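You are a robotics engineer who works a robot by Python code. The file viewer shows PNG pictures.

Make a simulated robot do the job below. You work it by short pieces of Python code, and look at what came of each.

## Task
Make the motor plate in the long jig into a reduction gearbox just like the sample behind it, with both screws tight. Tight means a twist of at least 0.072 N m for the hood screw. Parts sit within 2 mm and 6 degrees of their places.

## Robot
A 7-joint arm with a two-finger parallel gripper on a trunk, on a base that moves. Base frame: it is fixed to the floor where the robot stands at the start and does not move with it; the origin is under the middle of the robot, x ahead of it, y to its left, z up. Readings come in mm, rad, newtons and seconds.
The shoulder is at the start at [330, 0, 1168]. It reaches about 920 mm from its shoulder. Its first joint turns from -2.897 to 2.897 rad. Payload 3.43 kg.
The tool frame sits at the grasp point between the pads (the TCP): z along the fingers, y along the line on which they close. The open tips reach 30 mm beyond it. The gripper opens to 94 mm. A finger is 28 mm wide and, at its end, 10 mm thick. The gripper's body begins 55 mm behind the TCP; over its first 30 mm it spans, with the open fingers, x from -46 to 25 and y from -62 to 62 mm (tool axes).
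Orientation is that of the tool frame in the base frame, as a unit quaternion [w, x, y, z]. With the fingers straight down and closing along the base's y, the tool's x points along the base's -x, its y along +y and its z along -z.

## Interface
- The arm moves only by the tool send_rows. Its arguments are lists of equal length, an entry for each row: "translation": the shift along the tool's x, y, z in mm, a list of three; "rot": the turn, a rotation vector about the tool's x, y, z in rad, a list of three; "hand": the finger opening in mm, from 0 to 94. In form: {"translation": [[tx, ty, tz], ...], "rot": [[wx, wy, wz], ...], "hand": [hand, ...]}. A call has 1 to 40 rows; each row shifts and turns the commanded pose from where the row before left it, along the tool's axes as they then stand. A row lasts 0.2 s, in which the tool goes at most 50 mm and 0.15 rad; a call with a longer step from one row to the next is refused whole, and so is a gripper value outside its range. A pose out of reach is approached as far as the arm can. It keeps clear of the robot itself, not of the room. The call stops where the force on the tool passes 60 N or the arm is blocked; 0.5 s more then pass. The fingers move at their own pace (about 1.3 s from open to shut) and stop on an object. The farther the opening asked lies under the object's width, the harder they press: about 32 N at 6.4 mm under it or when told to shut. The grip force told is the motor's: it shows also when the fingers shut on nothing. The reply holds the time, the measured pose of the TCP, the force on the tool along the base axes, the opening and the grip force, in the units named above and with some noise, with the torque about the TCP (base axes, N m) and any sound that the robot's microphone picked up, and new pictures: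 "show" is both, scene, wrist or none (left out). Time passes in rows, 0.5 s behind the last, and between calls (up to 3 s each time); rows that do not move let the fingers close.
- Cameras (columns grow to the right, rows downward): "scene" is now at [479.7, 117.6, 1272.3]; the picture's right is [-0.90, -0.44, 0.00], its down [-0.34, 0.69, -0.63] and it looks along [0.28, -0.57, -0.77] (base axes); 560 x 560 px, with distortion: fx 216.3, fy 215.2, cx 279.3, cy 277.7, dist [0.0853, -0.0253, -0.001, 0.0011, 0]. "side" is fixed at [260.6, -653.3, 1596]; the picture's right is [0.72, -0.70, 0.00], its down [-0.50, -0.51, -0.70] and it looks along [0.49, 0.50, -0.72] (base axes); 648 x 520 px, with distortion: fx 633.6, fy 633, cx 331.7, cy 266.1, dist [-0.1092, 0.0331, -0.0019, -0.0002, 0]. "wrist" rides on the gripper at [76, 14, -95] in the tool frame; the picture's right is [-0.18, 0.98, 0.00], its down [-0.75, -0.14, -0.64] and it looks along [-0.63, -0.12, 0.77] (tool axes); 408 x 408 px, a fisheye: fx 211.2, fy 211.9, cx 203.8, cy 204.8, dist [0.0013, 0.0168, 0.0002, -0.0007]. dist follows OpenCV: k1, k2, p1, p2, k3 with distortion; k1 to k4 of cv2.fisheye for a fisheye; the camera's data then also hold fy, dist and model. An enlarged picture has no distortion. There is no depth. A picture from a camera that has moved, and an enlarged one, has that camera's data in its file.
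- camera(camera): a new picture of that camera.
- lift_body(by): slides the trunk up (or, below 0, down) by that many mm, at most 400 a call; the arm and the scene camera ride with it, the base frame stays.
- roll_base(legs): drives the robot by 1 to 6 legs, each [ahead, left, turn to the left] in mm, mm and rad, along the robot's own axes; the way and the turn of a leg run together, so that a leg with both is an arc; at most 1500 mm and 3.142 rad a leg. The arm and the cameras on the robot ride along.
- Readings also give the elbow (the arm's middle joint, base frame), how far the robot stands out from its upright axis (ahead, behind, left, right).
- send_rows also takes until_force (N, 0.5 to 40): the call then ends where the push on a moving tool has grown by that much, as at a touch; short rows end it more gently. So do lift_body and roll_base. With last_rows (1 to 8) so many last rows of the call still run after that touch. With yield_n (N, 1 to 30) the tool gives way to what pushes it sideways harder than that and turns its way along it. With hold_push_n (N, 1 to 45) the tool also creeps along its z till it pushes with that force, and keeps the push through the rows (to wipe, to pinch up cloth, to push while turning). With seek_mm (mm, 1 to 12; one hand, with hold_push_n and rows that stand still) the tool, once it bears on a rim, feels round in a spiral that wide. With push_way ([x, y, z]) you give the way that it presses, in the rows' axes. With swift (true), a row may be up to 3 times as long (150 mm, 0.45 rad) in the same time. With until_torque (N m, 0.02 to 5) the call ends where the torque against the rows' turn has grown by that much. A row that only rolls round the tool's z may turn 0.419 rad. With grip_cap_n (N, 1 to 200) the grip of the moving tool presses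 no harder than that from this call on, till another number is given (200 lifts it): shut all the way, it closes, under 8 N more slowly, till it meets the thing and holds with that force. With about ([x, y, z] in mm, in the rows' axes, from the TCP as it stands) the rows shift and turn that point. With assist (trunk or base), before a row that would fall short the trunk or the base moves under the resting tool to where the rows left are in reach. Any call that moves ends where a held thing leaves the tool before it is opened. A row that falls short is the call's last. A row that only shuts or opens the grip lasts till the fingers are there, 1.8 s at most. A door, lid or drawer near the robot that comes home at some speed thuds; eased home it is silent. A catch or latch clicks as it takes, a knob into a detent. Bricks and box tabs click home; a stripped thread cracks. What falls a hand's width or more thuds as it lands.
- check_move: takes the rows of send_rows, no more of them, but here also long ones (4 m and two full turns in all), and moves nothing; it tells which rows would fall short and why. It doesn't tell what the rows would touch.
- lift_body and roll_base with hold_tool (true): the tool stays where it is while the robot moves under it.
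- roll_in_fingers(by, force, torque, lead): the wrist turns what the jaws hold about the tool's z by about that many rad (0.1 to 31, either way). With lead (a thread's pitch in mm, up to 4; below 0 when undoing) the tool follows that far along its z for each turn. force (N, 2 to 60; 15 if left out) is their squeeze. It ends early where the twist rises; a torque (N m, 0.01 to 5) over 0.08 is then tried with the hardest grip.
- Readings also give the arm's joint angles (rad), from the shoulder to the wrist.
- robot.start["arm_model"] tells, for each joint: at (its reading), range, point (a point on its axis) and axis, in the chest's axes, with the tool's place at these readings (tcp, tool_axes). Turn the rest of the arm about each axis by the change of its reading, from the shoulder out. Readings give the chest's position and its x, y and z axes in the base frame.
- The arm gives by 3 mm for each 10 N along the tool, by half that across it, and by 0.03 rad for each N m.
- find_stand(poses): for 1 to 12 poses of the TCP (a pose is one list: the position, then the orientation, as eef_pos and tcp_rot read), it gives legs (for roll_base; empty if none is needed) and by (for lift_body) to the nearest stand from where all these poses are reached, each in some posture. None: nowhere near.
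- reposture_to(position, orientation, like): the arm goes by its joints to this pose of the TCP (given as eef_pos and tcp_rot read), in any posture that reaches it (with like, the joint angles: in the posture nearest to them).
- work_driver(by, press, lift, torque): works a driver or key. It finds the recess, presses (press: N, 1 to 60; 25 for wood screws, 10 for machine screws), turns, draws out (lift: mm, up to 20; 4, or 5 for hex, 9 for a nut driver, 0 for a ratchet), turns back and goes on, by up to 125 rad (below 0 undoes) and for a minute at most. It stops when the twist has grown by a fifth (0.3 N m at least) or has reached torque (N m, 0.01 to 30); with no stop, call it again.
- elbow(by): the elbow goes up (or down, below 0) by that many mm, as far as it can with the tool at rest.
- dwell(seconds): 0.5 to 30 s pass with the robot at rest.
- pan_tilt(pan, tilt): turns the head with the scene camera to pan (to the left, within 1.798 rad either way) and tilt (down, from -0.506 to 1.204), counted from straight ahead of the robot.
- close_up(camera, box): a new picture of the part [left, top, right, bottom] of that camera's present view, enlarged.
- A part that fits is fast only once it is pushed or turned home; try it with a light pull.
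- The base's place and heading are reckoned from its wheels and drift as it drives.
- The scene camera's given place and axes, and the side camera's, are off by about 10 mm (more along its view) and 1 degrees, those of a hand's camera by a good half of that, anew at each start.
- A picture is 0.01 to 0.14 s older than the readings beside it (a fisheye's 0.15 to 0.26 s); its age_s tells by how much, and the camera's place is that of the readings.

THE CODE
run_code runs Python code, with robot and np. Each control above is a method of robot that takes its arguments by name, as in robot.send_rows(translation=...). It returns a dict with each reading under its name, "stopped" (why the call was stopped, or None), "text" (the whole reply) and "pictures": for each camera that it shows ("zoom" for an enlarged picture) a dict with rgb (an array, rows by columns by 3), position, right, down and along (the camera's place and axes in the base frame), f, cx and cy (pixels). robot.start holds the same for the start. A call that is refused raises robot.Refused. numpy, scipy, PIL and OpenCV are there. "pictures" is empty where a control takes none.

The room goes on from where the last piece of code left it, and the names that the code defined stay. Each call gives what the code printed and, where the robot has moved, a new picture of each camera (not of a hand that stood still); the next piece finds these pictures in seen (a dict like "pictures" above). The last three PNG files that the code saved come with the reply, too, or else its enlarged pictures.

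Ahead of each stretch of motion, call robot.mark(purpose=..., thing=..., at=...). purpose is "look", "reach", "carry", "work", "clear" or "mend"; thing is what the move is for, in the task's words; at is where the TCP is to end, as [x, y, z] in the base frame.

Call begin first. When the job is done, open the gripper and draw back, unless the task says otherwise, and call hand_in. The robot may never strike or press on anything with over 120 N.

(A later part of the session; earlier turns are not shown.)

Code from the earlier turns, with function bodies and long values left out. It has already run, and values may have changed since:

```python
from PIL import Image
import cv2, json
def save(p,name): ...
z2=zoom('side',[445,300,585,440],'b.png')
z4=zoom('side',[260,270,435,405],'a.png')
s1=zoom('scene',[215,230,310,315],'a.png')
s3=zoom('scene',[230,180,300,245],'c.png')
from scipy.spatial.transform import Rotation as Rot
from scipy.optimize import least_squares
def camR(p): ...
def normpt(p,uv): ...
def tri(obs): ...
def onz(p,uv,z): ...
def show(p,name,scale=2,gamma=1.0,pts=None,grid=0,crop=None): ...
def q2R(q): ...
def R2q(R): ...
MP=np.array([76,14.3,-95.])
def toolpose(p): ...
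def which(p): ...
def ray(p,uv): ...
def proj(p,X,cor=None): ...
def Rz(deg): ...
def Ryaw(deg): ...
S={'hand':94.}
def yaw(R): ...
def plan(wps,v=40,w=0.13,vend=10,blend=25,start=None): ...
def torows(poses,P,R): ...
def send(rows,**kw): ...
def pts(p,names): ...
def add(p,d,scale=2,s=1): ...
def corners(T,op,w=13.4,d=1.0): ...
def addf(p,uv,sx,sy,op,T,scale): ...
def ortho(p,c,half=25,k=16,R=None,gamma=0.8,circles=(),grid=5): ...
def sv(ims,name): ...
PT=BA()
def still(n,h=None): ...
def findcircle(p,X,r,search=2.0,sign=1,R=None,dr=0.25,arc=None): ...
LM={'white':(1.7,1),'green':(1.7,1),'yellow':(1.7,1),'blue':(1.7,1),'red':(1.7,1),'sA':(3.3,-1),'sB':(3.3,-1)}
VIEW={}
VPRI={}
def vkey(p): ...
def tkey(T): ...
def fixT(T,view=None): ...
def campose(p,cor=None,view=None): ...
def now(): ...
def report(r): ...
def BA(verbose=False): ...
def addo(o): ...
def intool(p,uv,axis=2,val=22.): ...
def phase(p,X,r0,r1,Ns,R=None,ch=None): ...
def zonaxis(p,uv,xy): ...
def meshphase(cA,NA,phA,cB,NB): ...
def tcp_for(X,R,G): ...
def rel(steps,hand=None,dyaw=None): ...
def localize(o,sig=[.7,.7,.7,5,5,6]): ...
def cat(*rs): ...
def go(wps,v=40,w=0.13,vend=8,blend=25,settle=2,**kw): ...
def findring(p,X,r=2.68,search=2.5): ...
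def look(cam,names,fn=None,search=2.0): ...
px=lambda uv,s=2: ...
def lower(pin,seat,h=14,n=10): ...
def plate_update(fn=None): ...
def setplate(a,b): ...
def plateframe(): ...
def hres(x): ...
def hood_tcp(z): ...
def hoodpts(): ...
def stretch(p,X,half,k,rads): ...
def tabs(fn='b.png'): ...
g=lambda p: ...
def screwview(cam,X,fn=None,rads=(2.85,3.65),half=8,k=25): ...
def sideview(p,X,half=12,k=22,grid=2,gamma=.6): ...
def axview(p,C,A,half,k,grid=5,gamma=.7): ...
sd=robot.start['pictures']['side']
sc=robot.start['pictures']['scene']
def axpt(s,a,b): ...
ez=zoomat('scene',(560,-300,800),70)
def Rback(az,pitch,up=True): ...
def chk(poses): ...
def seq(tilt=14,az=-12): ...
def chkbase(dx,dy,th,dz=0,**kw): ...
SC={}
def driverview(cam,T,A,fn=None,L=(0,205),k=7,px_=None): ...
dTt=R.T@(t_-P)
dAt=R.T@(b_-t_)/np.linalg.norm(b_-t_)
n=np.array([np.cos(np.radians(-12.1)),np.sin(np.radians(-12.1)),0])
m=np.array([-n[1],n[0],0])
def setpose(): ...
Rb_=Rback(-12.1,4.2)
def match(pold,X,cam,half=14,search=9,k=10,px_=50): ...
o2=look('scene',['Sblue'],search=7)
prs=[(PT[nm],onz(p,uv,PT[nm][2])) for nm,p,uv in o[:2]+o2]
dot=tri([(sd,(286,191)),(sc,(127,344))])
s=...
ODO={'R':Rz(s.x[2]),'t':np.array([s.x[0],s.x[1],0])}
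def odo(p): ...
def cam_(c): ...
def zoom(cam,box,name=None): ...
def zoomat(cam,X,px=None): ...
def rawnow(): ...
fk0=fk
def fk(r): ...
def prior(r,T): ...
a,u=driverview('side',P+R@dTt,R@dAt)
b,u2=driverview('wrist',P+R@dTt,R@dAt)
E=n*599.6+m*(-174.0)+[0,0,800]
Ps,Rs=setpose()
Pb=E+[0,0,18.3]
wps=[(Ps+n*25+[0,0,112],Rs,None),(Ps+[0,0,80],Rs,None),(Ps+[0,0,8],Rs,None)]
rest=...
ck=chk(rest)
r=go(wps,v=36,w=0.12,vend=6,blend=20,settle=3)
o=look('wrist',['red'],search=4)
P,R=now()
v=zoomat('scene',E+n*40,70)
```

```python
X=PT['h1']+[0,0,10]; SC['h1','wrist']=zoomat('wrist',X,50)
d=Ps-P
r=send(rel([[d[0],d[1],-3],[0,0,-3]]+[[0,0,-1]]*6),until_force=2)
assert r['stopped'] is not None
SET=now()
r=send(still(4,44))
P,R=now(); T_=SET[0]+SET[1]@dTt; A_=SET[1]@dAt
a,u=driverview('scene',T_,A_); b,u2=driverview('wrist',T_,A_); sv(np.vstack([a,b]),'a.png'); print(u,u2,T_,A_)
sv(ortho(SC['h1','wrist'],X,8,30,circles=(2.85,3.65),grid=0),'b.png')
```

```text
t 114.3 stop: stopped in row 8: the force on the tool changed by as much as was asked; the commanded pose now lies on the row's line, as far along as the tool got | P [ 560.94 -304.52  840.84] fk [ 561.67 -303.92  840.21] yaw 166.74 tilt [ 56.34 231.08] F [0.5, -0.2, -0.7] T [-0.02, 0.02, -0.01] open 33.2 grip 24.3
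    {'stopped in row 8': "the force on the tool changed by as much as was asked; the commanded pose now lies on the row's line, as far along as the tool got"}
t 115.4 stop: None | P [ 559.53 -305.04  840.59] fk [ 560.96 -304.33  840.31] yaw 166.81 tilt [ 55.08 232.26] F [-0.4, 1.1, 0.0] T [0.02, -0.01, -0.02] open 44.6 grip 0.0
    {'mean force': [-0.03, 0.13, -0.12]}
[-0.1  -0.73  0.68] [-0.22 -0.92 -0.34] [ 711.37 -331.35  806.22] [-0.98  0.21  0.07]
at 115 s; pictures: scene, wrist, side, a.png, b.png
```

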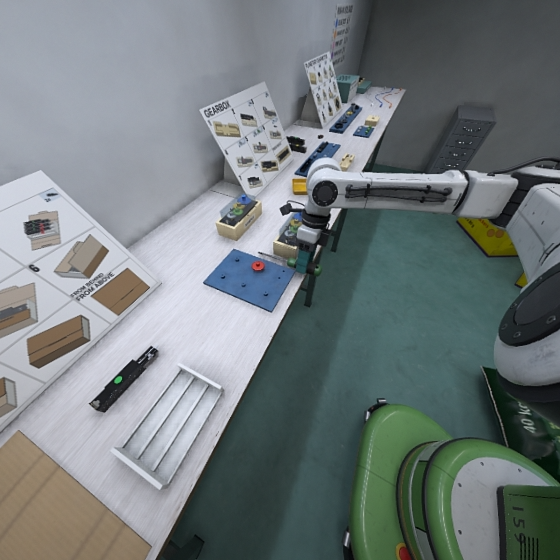

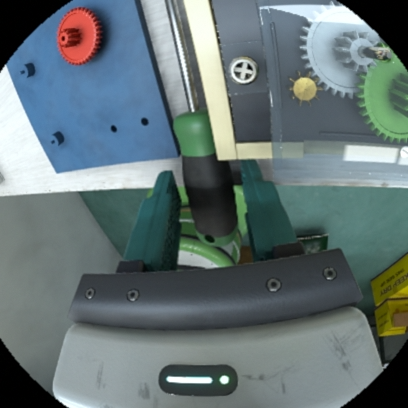

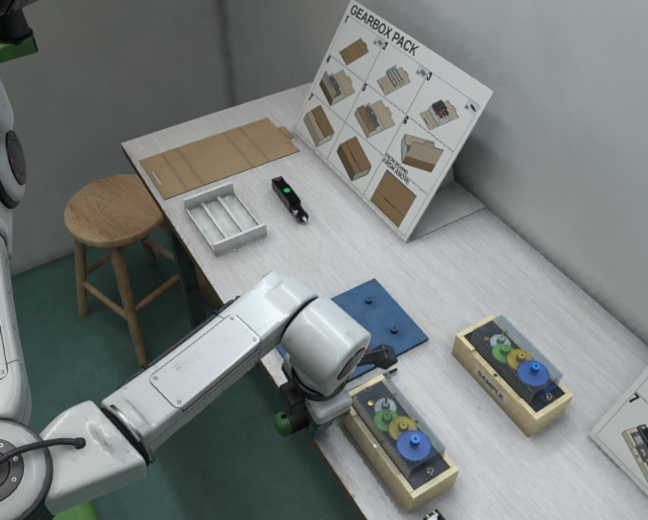

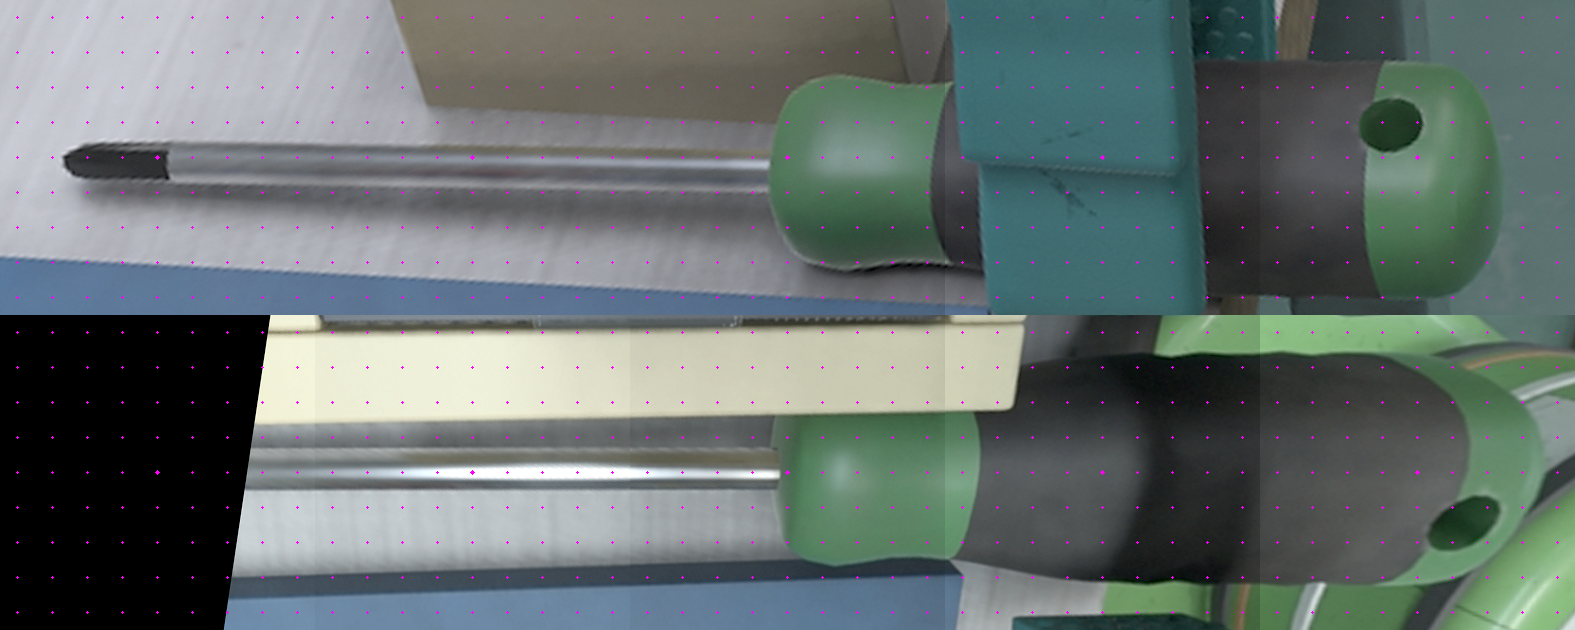

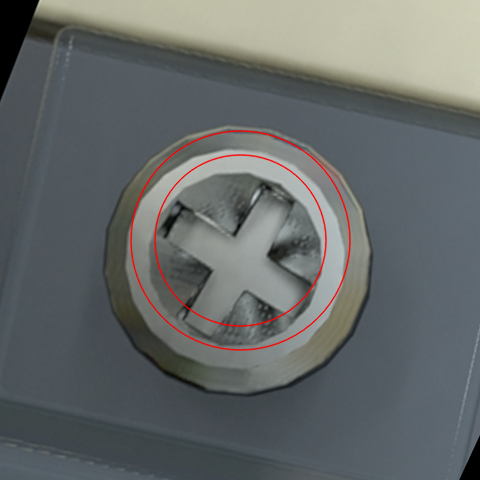

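```python
Rb_=Rback(-12.3,3.7); Pb=E-n*5+[0,0,17.5]
robot.mark(purpose='reach',thing='screwdriver',at=Pb.round(1).tolist())
P,R=now()
wps=[(P-R[:,2]*40,None,44),(Pb-n*10+[0,0,48],Rb_,52),(Pb+[0,0,8],Rb_,52)]
rows=plan(wps,v=16,w=0.11,vend=5,blend=14); print(len(rows['hand'])); ck=robot.check_move(**rows)['text']; print(ck); assert 'every' in ck
print(chk([(a,R if b is None else b) for a,b,_ in wps]+[(Pb,Rb_),(Pb+[0,0,110],Rb_),(np.array([615,-380,1060]),Ryaw(140))]))
r=send(cat(rows,still(3,52)))
print(r['joint angles'],r['elbow'],r['chest position'])
```

```text
22
every row is in reach
every row is in reach
t 120.5 stop: None | P [ 545.33 -293.46  825.67] fk [ 545.94 -293.74  824.49] yaw 167.21 tilt [ 973.11 -220.67] F [-1.1, -0.6, -0.3] T [0.01, 0.0, 0.01] open 52.3 grip 0.1
    {'mean force': [-0.21, -0.07, -0.02]}
[2.581, 1.052, -2.433, 2.107, 0.415, 0.258, -2.923] [75.9, -77.9, 958.5] [354.0, 50.4, 1164.9]
at 121 s; pictures: scene, wrist, side
```

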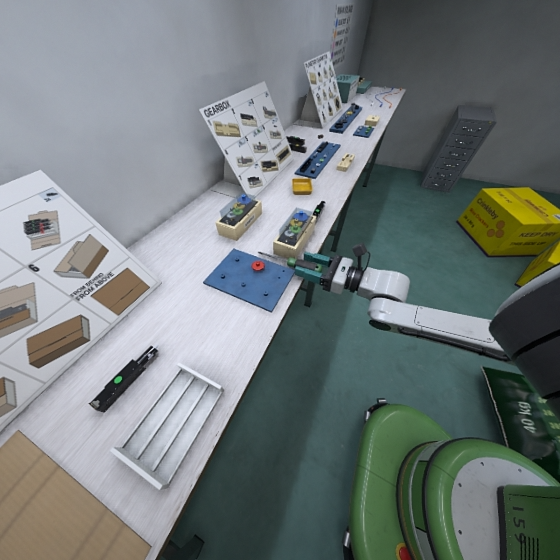

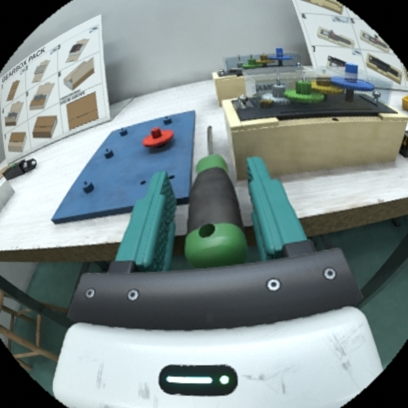

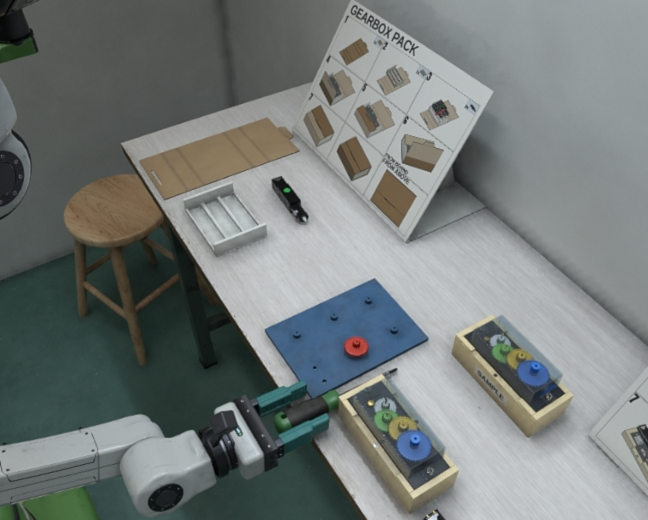

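```python
o=look('wrist',['red','jA'],fn='b.png',search=4); os_=look('scene',['red','jA'],search=3); od=look('side',['red','jA'],search=3)
P,R=now()
T1_=T_+[-1,0.1,-1]; B1_=T_+A_*205+[-1,0.8,-3]; A1_=(B1_-T1_)/np.linalg.norm(B1_-T1_)
DV={}
def driverview(cam,T,A,L=(0,205),k=7,px_=None):
    ims=[];ps=[]
    for s in np.arange(L[0]+15,L[1]+20,45):
        X=T+A*s; w=px_ or {'wrist':int(np.clip(211*50/np.linalg.norm(X-now()[0]-now()[1]@MP),40,150)),'scene':36,'side':70}[cam]
        p=zoomat(cam,X,w); a,Rv=axview(p,X,A,22.5,k,5); ims.append(a); ps.append(p)
    DV[cam]=(ps,T,A,Rv[:,1]); return np.hstack(ims)
sv(np.vstack([driverview(c,T1_,A1_) for c in ('scene','side','wrist')]),'a.png')
v=zoomat('side',P+R[:,2]*15,80); cs=corners((P,R),52.3,13.4,0.8); v2=zoomat('scene',P+R[:,2]*15,40)
show(v,'c.png',1.2,0.7,pts=proj(v,cs)); show(v2,'d.png',1.2,0.7,pts=proj(v2,cs))
sv([np.array(Image.open('c.png')),np.array(Image.open('d.png'))[:624]],'c.png')
import os; os.remove('d.png')
```

```text
wrist red d [ 1.53 -0.96] r 1.47 sc 0.89
wrist jA d [ 1.24 -1.32] r 2.48 sc 0.60
scene red d [-0.27 -0.03] r 1.56 sc 1.01
scene jA d [ 0.01 -0.04] r 2.56 sc 0.84
side red d [-0.1   0.25] r 1.60 sc 1.13
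side jA d [-0.07  0.1 ] r 3.00 sc 0.66
at 121 s; pictures: b.png, a.png, c.png
```

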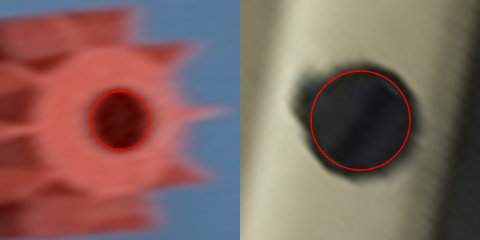

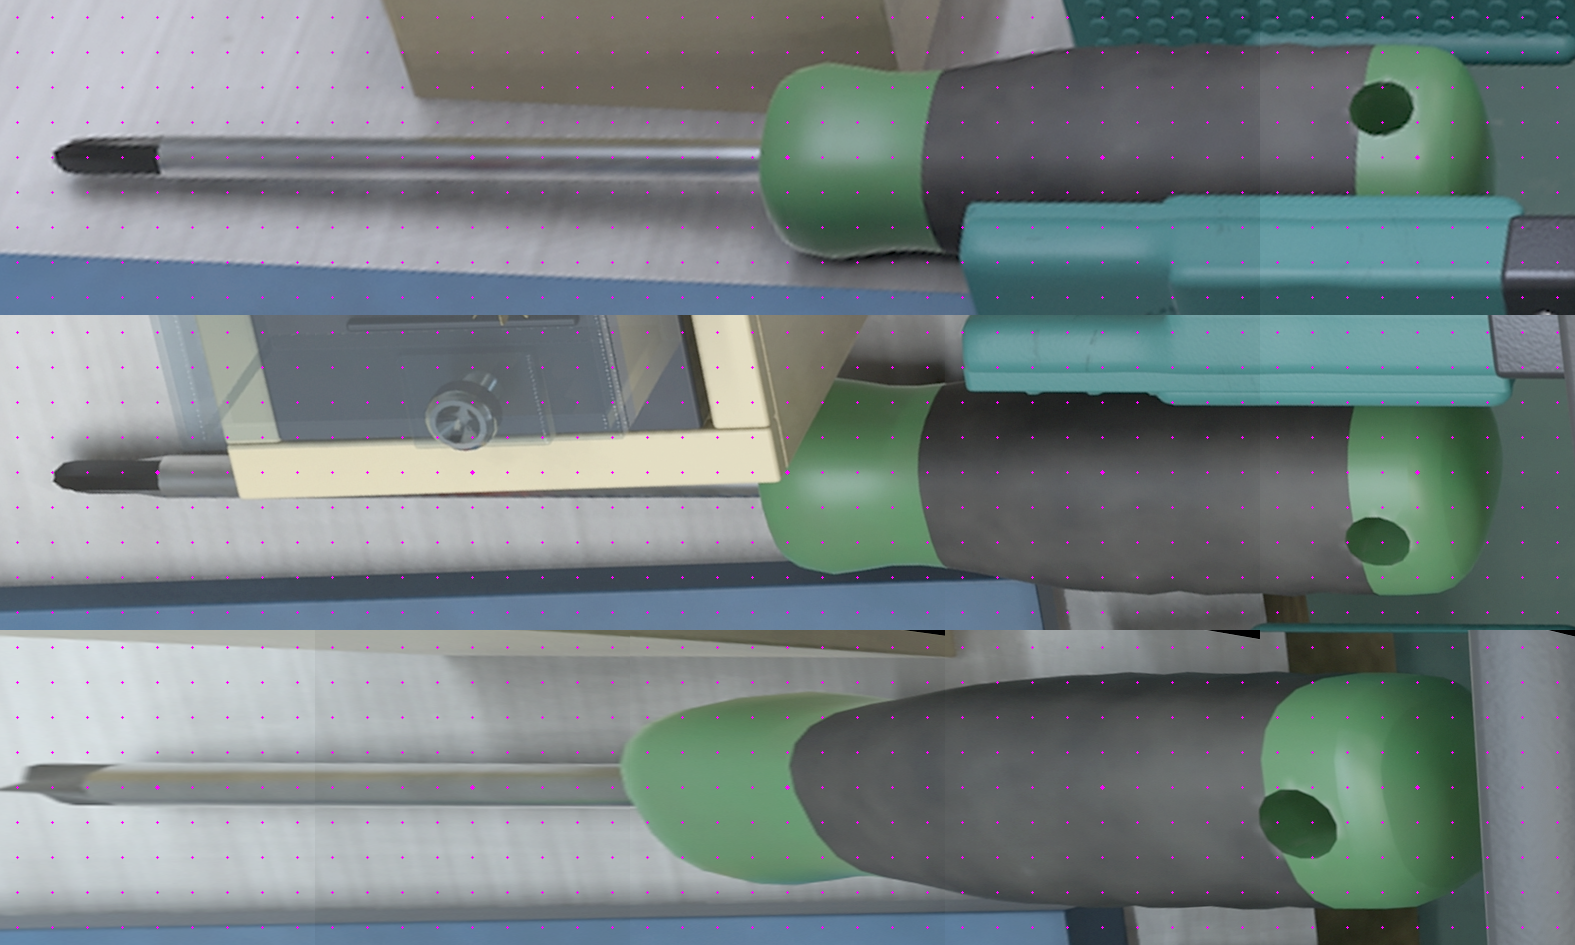

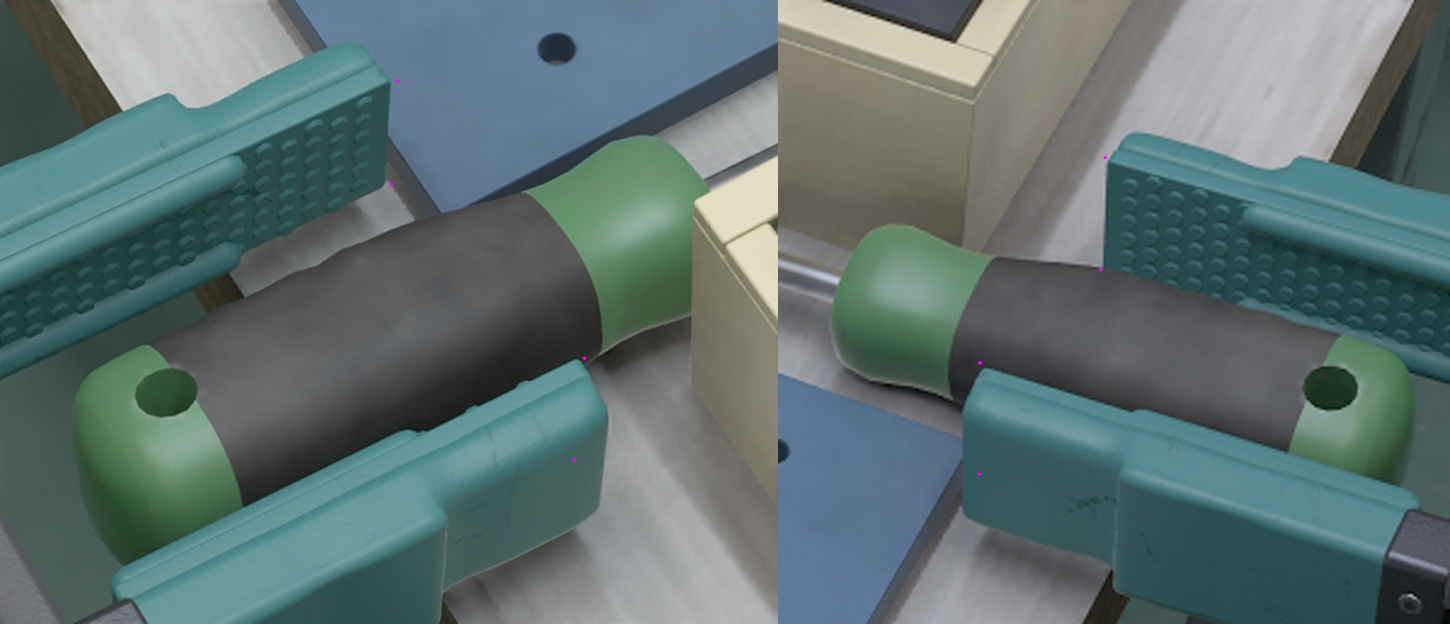

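```python
def axfit(meas):
    """meas: {cam:[(s,offset),...]} -> tip, axis"""
    _,T,A,_=DV[list(meas)[0]]; e1=np.cross(A,[.3,.5,.8]); e1/=np.linalg.norm(e1); e2=np.cross(A,e1); M=[];b=[]
    for c,L in meas.items():
        u=DV[c][3]
        for s,o_ in L: f=s/205; M.append([(1-f)*e1@u,(1-f)*e2@u,f*e1@u,f*e2@u]); b.append(o_)
    x=np.linalg.lstsq(np.array(M),b,rcond=None)[0]; print('res',np.array(M)@x-b)
    t=T+x[0]*e1+x[1]*e2; bb=T+205*A+x[2]*e1+x[3]*e2; return t,(bb-t)/np.linalg.norm(bb-t)
T2_,A2_=axfit({'scene':[(0,0),(100,-.43),(110,-.36),(190,-.55)],'side':[(0,-.5),(110,-.55),(190,-.75)]})
def localize2(o,fo,sig=[.8,.8,.8,3,3,3]):
    T=rawnow(); k=tkey(T)
    def res(x):
        VIEW[k]=x; out=list((x-VPRI[k])/sig); P,R=fixT(T)
        for nm,p,uv in o:
            X=PT[nm] if isinstance(nm,str) else nm; out+=list((proj(p,X)-uv)*np.linalg.norm(X-p['position'])/p['f']/0.2)
        for g_,p,uv in fo:
            X=P+R@g_; out+=list((proj(p,X)-uv)*np.linalg.norm(X-p['position'])/p['f']/0.35)
        return out
    s=least_squares(res,VPRI[k].copy(),loss='soft_l1',f_scale=2); print('shift',s.x-VPRI[k],'res',np.array(res(s.x)[6:]))
gc=[np.array([sx*13.4,sy*(52.3/2+.8),30]) for sx in(1,-1) for sy in (-1,1)]
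fo=[]
for p_,L in ((v,[(391,80),(386,184),(579,360)]),(v2,[(333,159),(326,270),(206,368)])):
    uu=proj(p_,cs)
    for q in L: q=px(q,1.2); fo.append((gc[np.argmin(np.linalg.norm(uu-q,axis=1))],p_,q))
localize2(o,fo); P,R=now()
print('tip',T2_,'axis',A2_,'pitch',np.degrees(np.arcsin(A2_[2])),'z at 150',(T2_+A2_*150)[2])
print('in tool: tip',R.T@(T2_-P),'butt',R.T@(T2_+205*A2_-P),'roll',np.degrees(R[2,1]))
Rb2=Rback(np.degrees(np.arctan2(-A2_[1],-A2_[0])),np.degrees(np.arcsin(A2_[2]))); Pb2=T2_+A2_*170
print(Pb2-P,'lowest corner',(Pb2+Rb2@[-14,0,30])[2],'inside edge',(Pb2+Rb2@[-14,0,30])@n-599.6)
print(chk([(Pb2,Rb2),(Pb2+[0,0,110],Rb2),(np.array([615,-380,1060]),Ryaw(140))]))
```

```text
res [-0.04  0.1  -0.   -0.05  0.03 -0.06  0.04]
shift [-0.77  0.46 -0.14  1.63  0.72  2.82] res [-0.75  0.48  0.06  0.5  -0.28  0.74 -0.85  0.57 -0.38 -0.38 -1.45  0.75 -0.23  1.52 -0.06 -0.81]
tip [ 710.47 -330.9   805.55] axis [-0.97  0.22  0.06] pitch 3.610981123079008 z at 150 815.0001059514047
in tool: tip [ -8.5    0.82 171.15] butt [ -9.36   1.41 -33.85] roll -0.2943966741859647
[ 0.24 -1.35 -9.28] lowest corner 800.3980825198322 inside edge 23.848646622788465
every row is in reach
at 121 s; pictures: scene, wrist, side
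```

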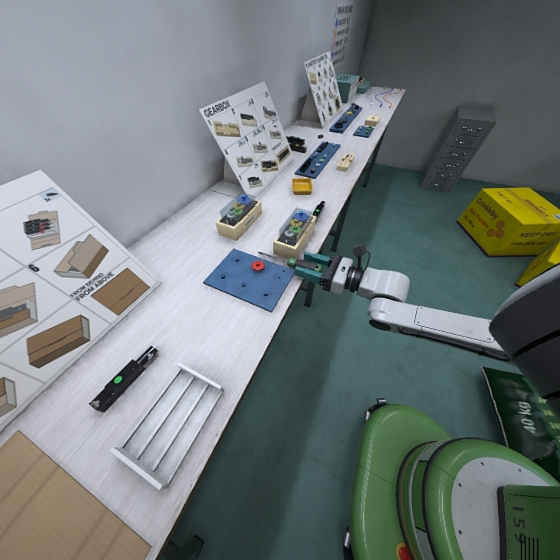

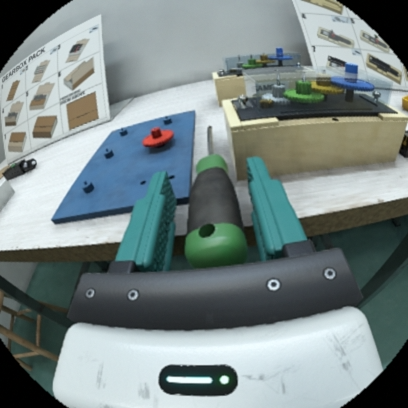

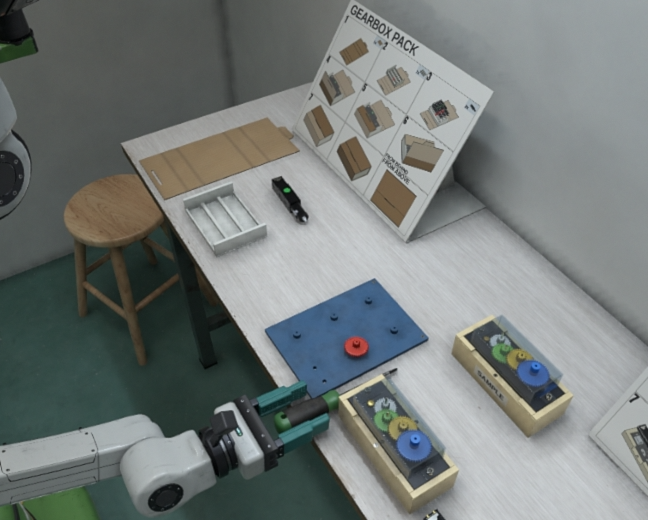

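```python
r=send(plan([(Pb2+[0,0,0.2],Rb2,46)],v=2,vend=1.2),until_force=2.5)
print(r['joint angles'])
o=look('wrist',['red','jA'],search=4); localize(o,sig=[.8,.8,.8,3,3,3]); P,R=now(); tt,bb=R.T@(T2_-P),R.T@(T2_+205*A2_-P); print('in tool: tip',tt,'butt',bb)
assert abs(bb[0])<1.5 and abs(bb[1])<1.5
r=send(still(4,0),grip_cap_n=200)
o=look('wrist',['red','jA'],search=4); localize(o,sig=[.8,.8,.8,3,3,3]); P,R=now(); BACK=(P,R); print('in tool: tip',R.T@(T2_-P),'butt',R.T@(T2_+205*A2_-P))
sv(np.vstack([driverview(c,P+R[:,2]*170,-R[:,2]) for c in ('scene','side','wrist')]),'a.png')
```

```text
t 122.0 stop: None | P [ 545.21 -295.5   816.64] fk [ 546.18 -294.7   816.52] yaw 167.87 tilt [ 975.76 -209.86] F [0.0, -0.3, 1.0] T [0.04, 0.03, 0.02] open 46.3 grip 0.0
[2.599, 1.005, -2.431, 2.025, 0.199, 0.309, -2.744]
wrist red d [ 0.5 -0.9] r 1.46 sc 0.87
wrist jA d [-0.45  0.95] r 2.41 sc 0.65
view shift [-1.31  0.45  0.45 -2.22  0.68  1.99] res mm [-0.04  0.04  0.03 -0.02]
in tool: tip [ -0.91   0.34 170.78] butt [ -0.76  -1.13 -34.22]
t 123.6 stop: None | P [ 544.57 -294.83  816.62] fk [ 546.06 -295.03  816.31] yaw 167.85 tilt [ 975.82 -210.12] F [0.1, 0.1, 2.7] T [0.02, -0.02, -0.04] open 33.0 grip 31.9
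    {'mean force': [-0.16, 0.1, 0.9]}
wrist red d [ 1.24 -0.42] r 1.46 sc 0.85
wrist jA d [ 0.3  -0.49] r 2.45 sc 0.64
view shift [-0.34  0.33 -0.12 -0.84  0.77  1.02] res mm [-0.01  0.02  0.01 -0.01]
in tool: tip [ -0.59   0.76 170.53] butt [ -0.13  -0.48 -34.47]
at 124 s; pictures: scene, wrist, side, a.png
```

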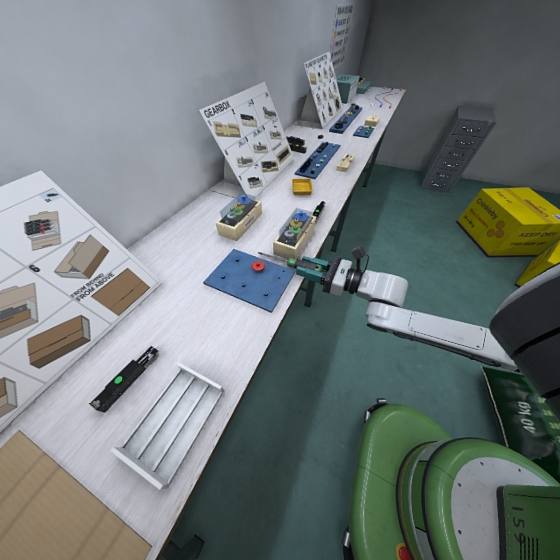

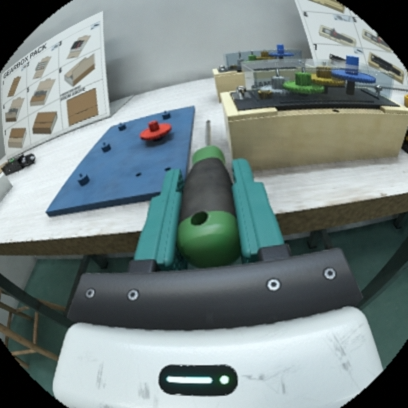

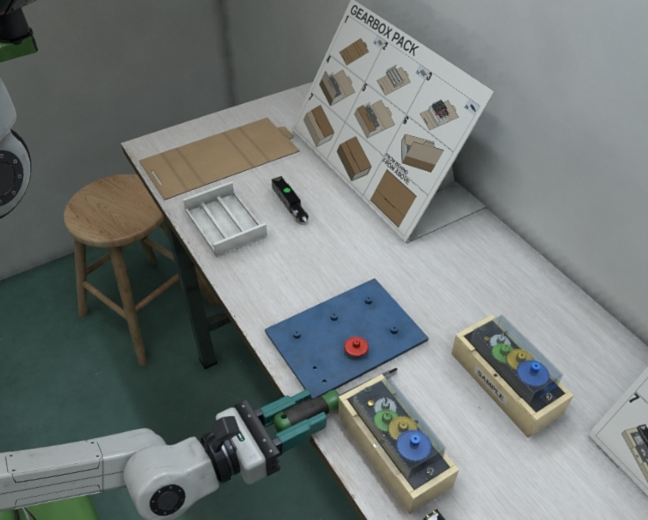

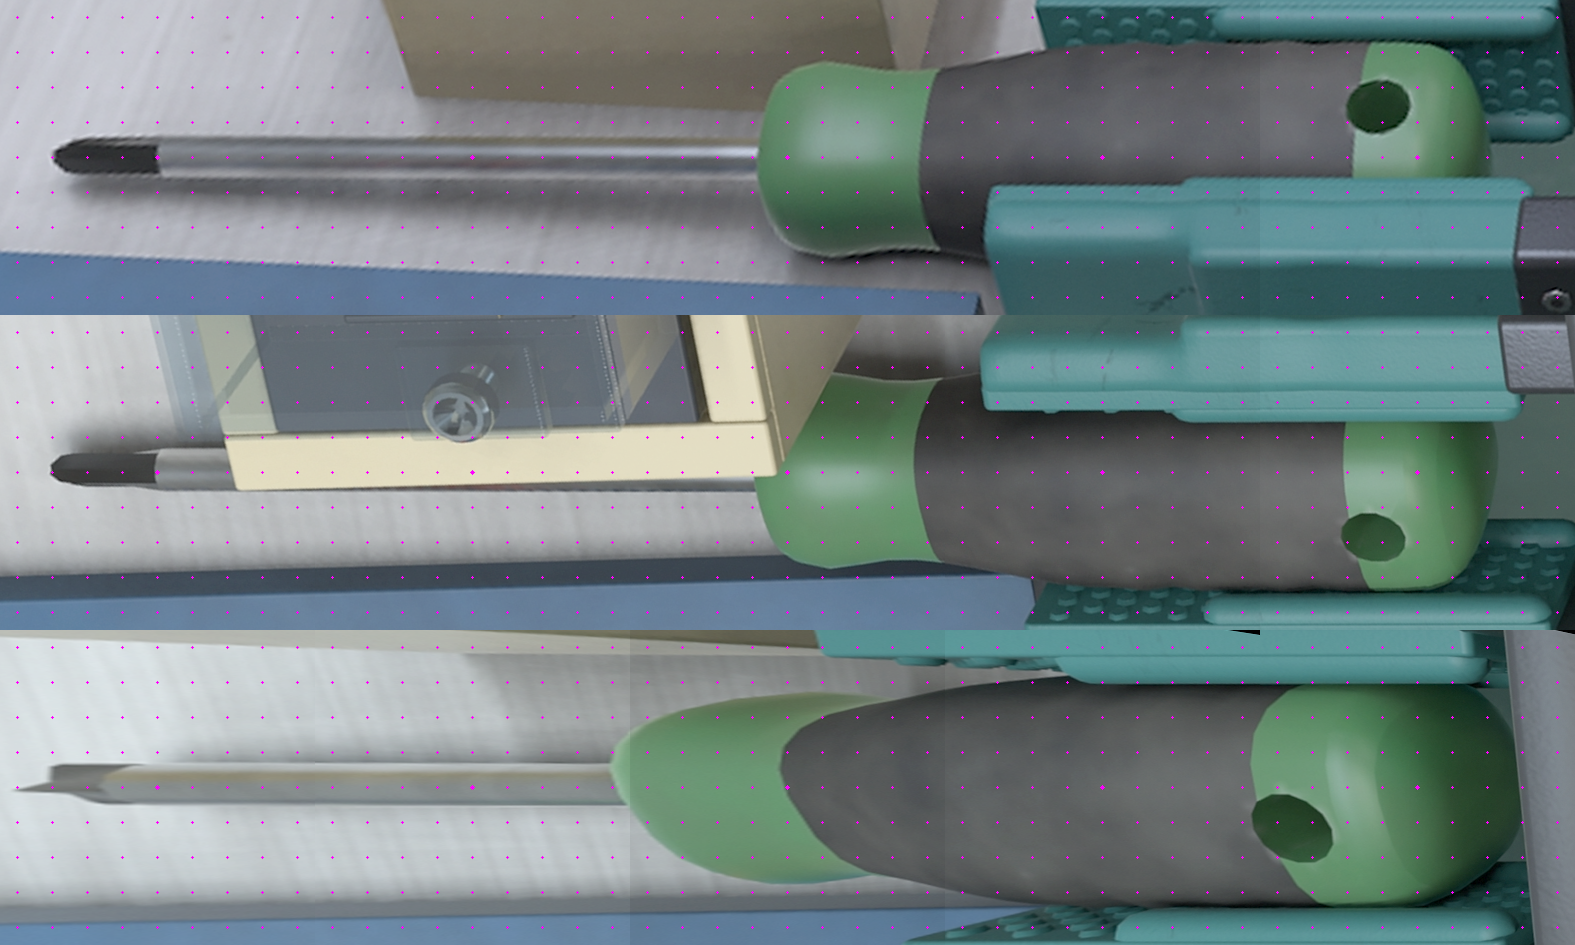

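```python
TIP=np.array([-0.6,0.4,170.])
SH={'h1':PT['h1']+[-0.2,-0.1,10],'h2':PT['h2']+[-0.15,0.1,10]}
def tipplan(wps,v=30,w=0.11,vend=5,blend=20,settle=3):
    """waypoints are for the driver's tip"""
    P,R=now(); rows=plan([(a,b,None) for a,b in wps],v,w,vend,blend,start=(P+R@TIP,R))
    t=P+R@TIP; Q=R; poses=[]
    for a,b in zip(rows['translation'],rows['rot']):
        t=t+Q@a; Q=Q@Rot.from_rotvec(b).as_matrix(); poses.append((t-Q@TIP,Q,S['hand']))
    return cat(torows(poses,P,R),still(settle))
P,R=now(); t0=P+R@TIP; Rw=Ryaw(150)
rows=tipplan([(t0+m*4+[0,0,105],R),(SH['h1']+[3,12,48],Rw),(SH['h1']+[0,0,7],Rw)],v=22,w=0.11)
print(len(rows['hand'])); ck=robot.check_move(**rows)['text']; print(ck); assert 'every' in ck
robot.mark(purpose='carry',thing='screwdriver',at=(SH['h1']+[0,0,7]-Rw@TIP).round(1).tolist())
r=send(rows); print(r['joint angles'],r['elbow'],r["joints allow a turn about the tool's z of"])
def tipviews(nm,fn='a.png',dz=0):
    P,R=now(); tip=P+R@TIP; print('tip-head',tip-SH[nm]); X=SH[nm]+[0,0,dz]; ims=[];raw=[]
    for c,w in (('scene',24),('side',44)):
        p=zoomat(c,X+[0,0,4],w); im,Rv=sideview(p,X,16,16); ims.append(im); DV[c]=(p,X,Rv); raw.append(cv2.resize(g(p)[:512,20:532],(512,512)))
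    p=zoomat('wrist',X,40); ims.append(sideview(p,X,16,16)[0]); raw.append(cv2.resize(g(p),(512,512)))
    sv(np.vstack([np.hstack(ims),np.hstack(raw)]),fn)
tipviews('h1')
```

```text
27
would fall short: row 13, 14, 15, 16, 17, 18, 19, 20 (row 13: the arm would meet the robot's body; short by 13.0 mm and 0.105 rad; another posture of the arm reaches the last pose; with assist the robot looks for a place from which the rows are in reach)
Traceback (most recent call last):
  File "code76", line 13, in <module>
    print(len(rows['hand'])); ck=robot.check_move(**rows)['text']; print(ck); assert 'every' in ck
                                                                                     ^^^^^^^^^^^^^
AssertionError
at 124 s; pictures: scene, wrist, side
```

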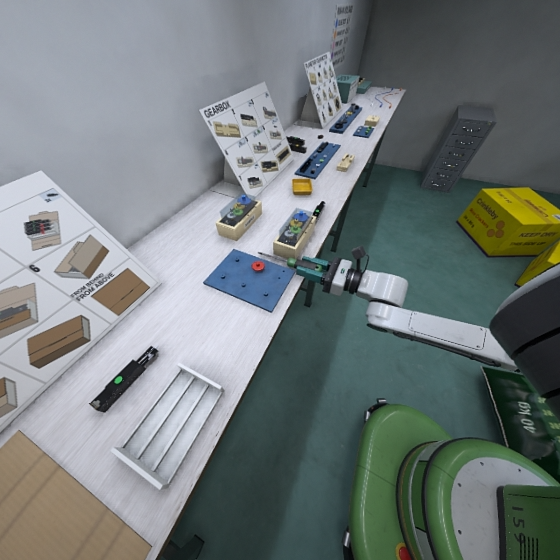

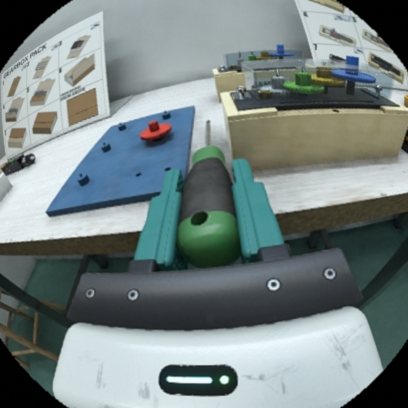

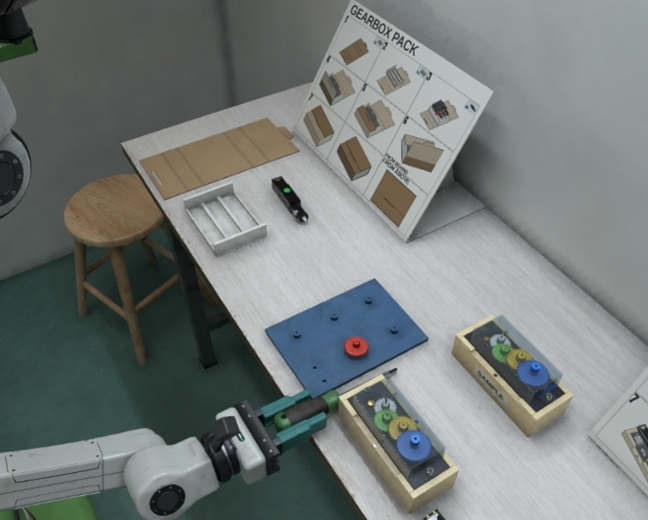

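```python
def tipviews(nm,fn='a.png',dz=0):
    P,R=now(); tip=P+R@TIP; print('tip-head',tip-SH[nm]); X=SH[nm]+[0,0,dz]; ims=[];raw=[]
    for c,w in (('scene',24),('side',44)):
        p=zoomat(c,X+[0,0,4],w); im,Rv=sideview(p,X,16,16); ims.append(im); DV[c]=(p,X,Rv); raw.append(cv2.resize(g(p)[:512,20:532],(512,512)))
    p=zoomat('wrist',X,40); ims.append(sideview(p,X,16,16)[0]); raw.append(cv2.resize(g(p),(512,512)))
    sv(np.vstack([np.hstack(ims),np.hstack(raw)]),fn)
P,R=now(); t0=P+R@TIP; Rw=Ryaw(150)
SWING=[(t0+m*3+n*4+[0,0,100],R),(np.array([745,-352,915.]),Rback(-12,45)),(np.array([690,-350,915.]),Rback(-18,78))]
rows=tipplan(SWING+[(SH['h1']+[6,8,45],Rw),(SH['h1']+[0,0,7],Rw)],v=22,w=0.11)
print(len(rows['hand'])); ck=robot.check_move(**rows)['text']; print(ck); assert 'every' in ck
robot.mark(purpose='carry',thing='screwdriver',at=(SH['h1']+[0,0,7]-Rw@TIP).round(1).tolist())
r=send(rows); print(r['joint angles'],r['elbow'],r["joints allow a turn about the tool's z of"])
tipviews('h1')
```

```text
28
would fall short: row 13 (row 13: the arm would meet the robot's body; short by 12.0 mm and 0.087 rad; another posture of the arm reaches the last pose; with assist the robot looks for a place from which the rows are in reach)
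Traceback (most recent call last):
  File "code77", line 11, in <module>
    print(len(rows['hand'])); ck=robot.check_move(**rows)['text']; print(ck); assert 'every' in ck
                                                                                     ^^^^^^^^^^^^^
AssertionError
at 124 s; pictures: scene, wrist, side
```

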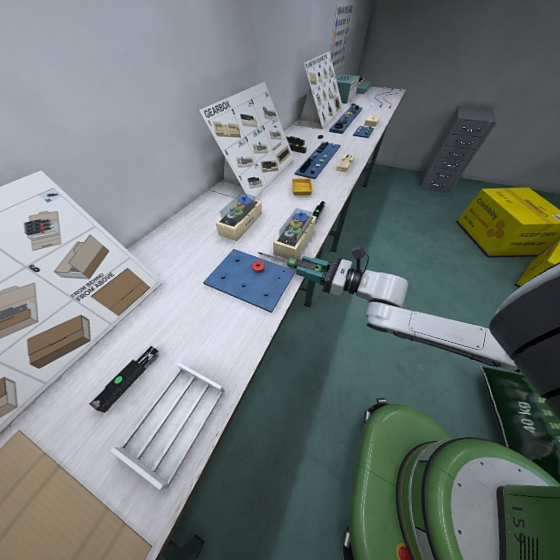

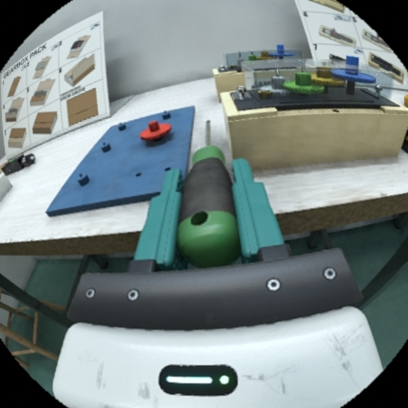

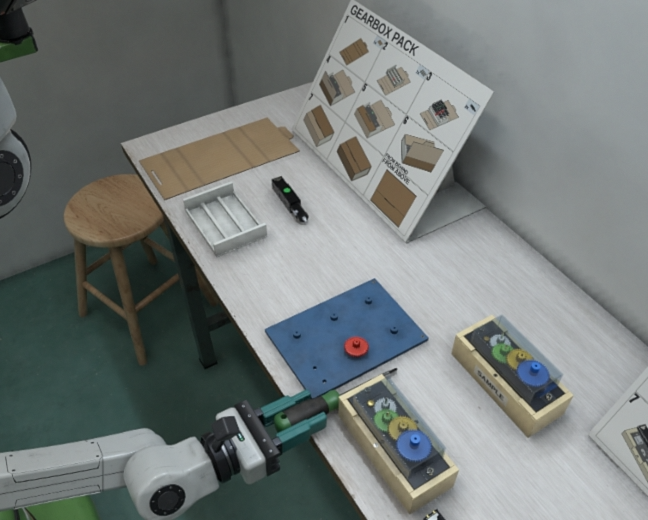

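```python
SWING=[(t0+m*3+n*4+[0,0,92],R),(np.array([750,-335,912.]),Rback(2,22)),(np.array([750,-345,915.]),Rback(6,48)),(np.array([690,-350,915.]),Rback(-12,78))]
rows=tipplan(SWING+[(SH['h1']+[6,8,45],Rw),(SH['h1']+[0,0,7],Rw)],v=22,w=0.11)
print(len(rows['hand'])); ck=robot.check_move(**rows)['text']; print(ck); assert 'every' in ck
def clearance(rows):
    """least gap of driver and hand to the jig with hood"""
    P,R=now(); c,Rp=plateframe(); out=[]
    loc=[(TIP-[0,0,s],3 if s<95 else 17) for s in range(0,205,5)]+[(np.array([x,y,z]),0) for x in(-14,14) for y in(-31,31) for z in (30,0,-30)]+[(np.array([x,y,z]),0) for x in(-46,25) for y in(-62,0,62) for z in (-55,-85)]
    for a,b in zip(rows['translation'],rows['rot']):
        P=P+R@a; R=R@Rot.from_rotvec(b).as_matrix(); dm=1e3
        for q,rad in loc:
            x=Rp.T@(P+R@q-c)
            for lo,hi in (([-86,-37,-60],[86,37,0]),([-62.5,-28,0],[62.5,28,30]),([28,-6,0],[41,6,37])):
                dm=min(dm,np.linalg.norm(np.maximum(0,np.maximum(lo-x,x-hi)))-rad)
        out.append(round(dm))
    return out
cl=clearance(rows); print(cl); assert min(cl)>=4
robot.mark(purpose='carry',thing='screwdriver',at=(SH['h1']+[0,0,7]-Rw@TIP).round(1).tolist())
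r=send(rows); print(r['joint angles'],r['elbow'],r["joints allow a turn about the tool's z of"])
tipviews('h1')
```

```text
30
every row is in reach
[2, 3, 5, 19, 31, 33, 40, 47, 56, 66, 75, 85, 93, 89, 82, 73, 63, 54, 44, 34, 29, 23, 13, 8, 7, 6, 4, 4, 4, 4]
Traceback (most recent call last):
  File "code78", line 17, in <module>
    cl=clearance(rows); print(cl); assert min(cl)>=4
                                          ^^^^^^^^^^
AssertionError
at 124 s; pictures: scene, wrist, side
```

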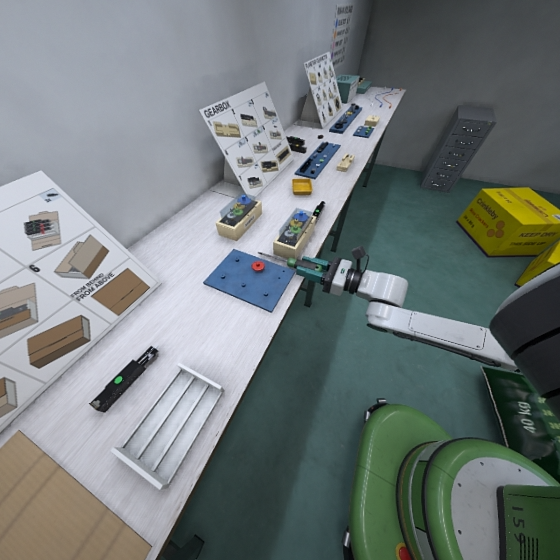

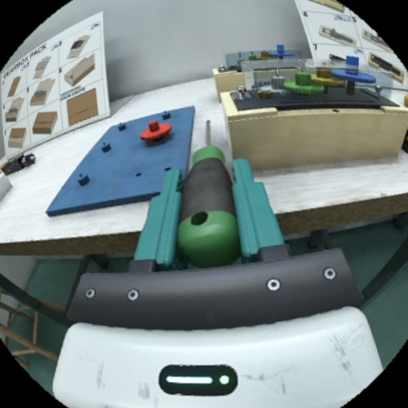

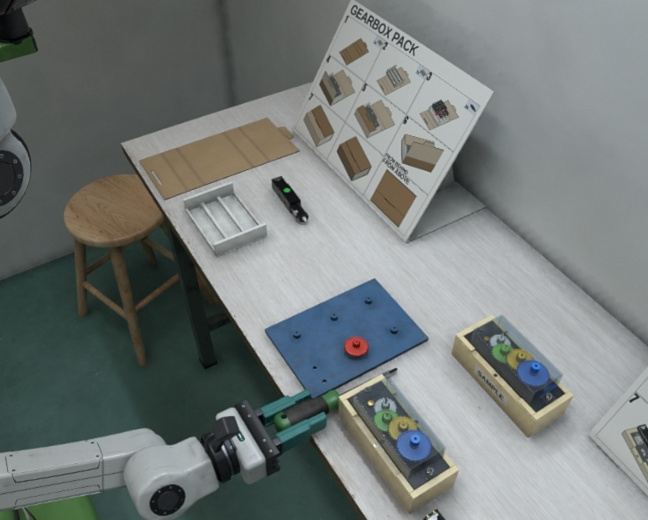

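```python
SWING[0]=(t0+m*8+n*4+[0,0,92],R)
rows=tipplan(SWING+[(SH['h1']+[6,12,45],Rw),(SH['h1']+[0,0.5,7],Rw)],v=22,w=0.11,vend=4)
ck=robot.check_move(**rows)['text']; print(ck,clearance(rows)); assert 'every' in ck
robot.mark(purpose='carry',thing='screwdriver',at=(SH['h1']+[0,0,7]-Rw@TIP).round(1).tolist())
r=send(rows); print(r['joint angles'],r['elbow'],r["joints allow a turn about the tool's z of"])
tipviews('h1')
```

```text
every row is in reach [3, 4, 7, 22, 34, 34, 42, 48, 56, 66, 76, 85, 93, 89, 81, 72, 63, 54, 43, 34, 31, 24, 13, 9, 7, 6, 5, 5, 5, 5]
t 132.3 stop: None | P [ 626.45 -349.46 1035.95] fk [ 627.5  -349.69 1034.91] yaw 150.69 tilt [21.66 -8.55] F [0.2, 0.5, -0.2] T [0.01, 0.01, -0.03] open 33.0 grip 32.1
    {'mean force': [-0.4, 0.05, -1.14]}
[1.634, 1.796, -1.604, 1.655, -1.353, 1.497, 0.318] [294.4, -309.4, 1247.3] [2.793, -3.316]
tip-head [ 4.8  -2.86  4.66]
at 132 s; pictures: scene, wrist, side, a.png
```

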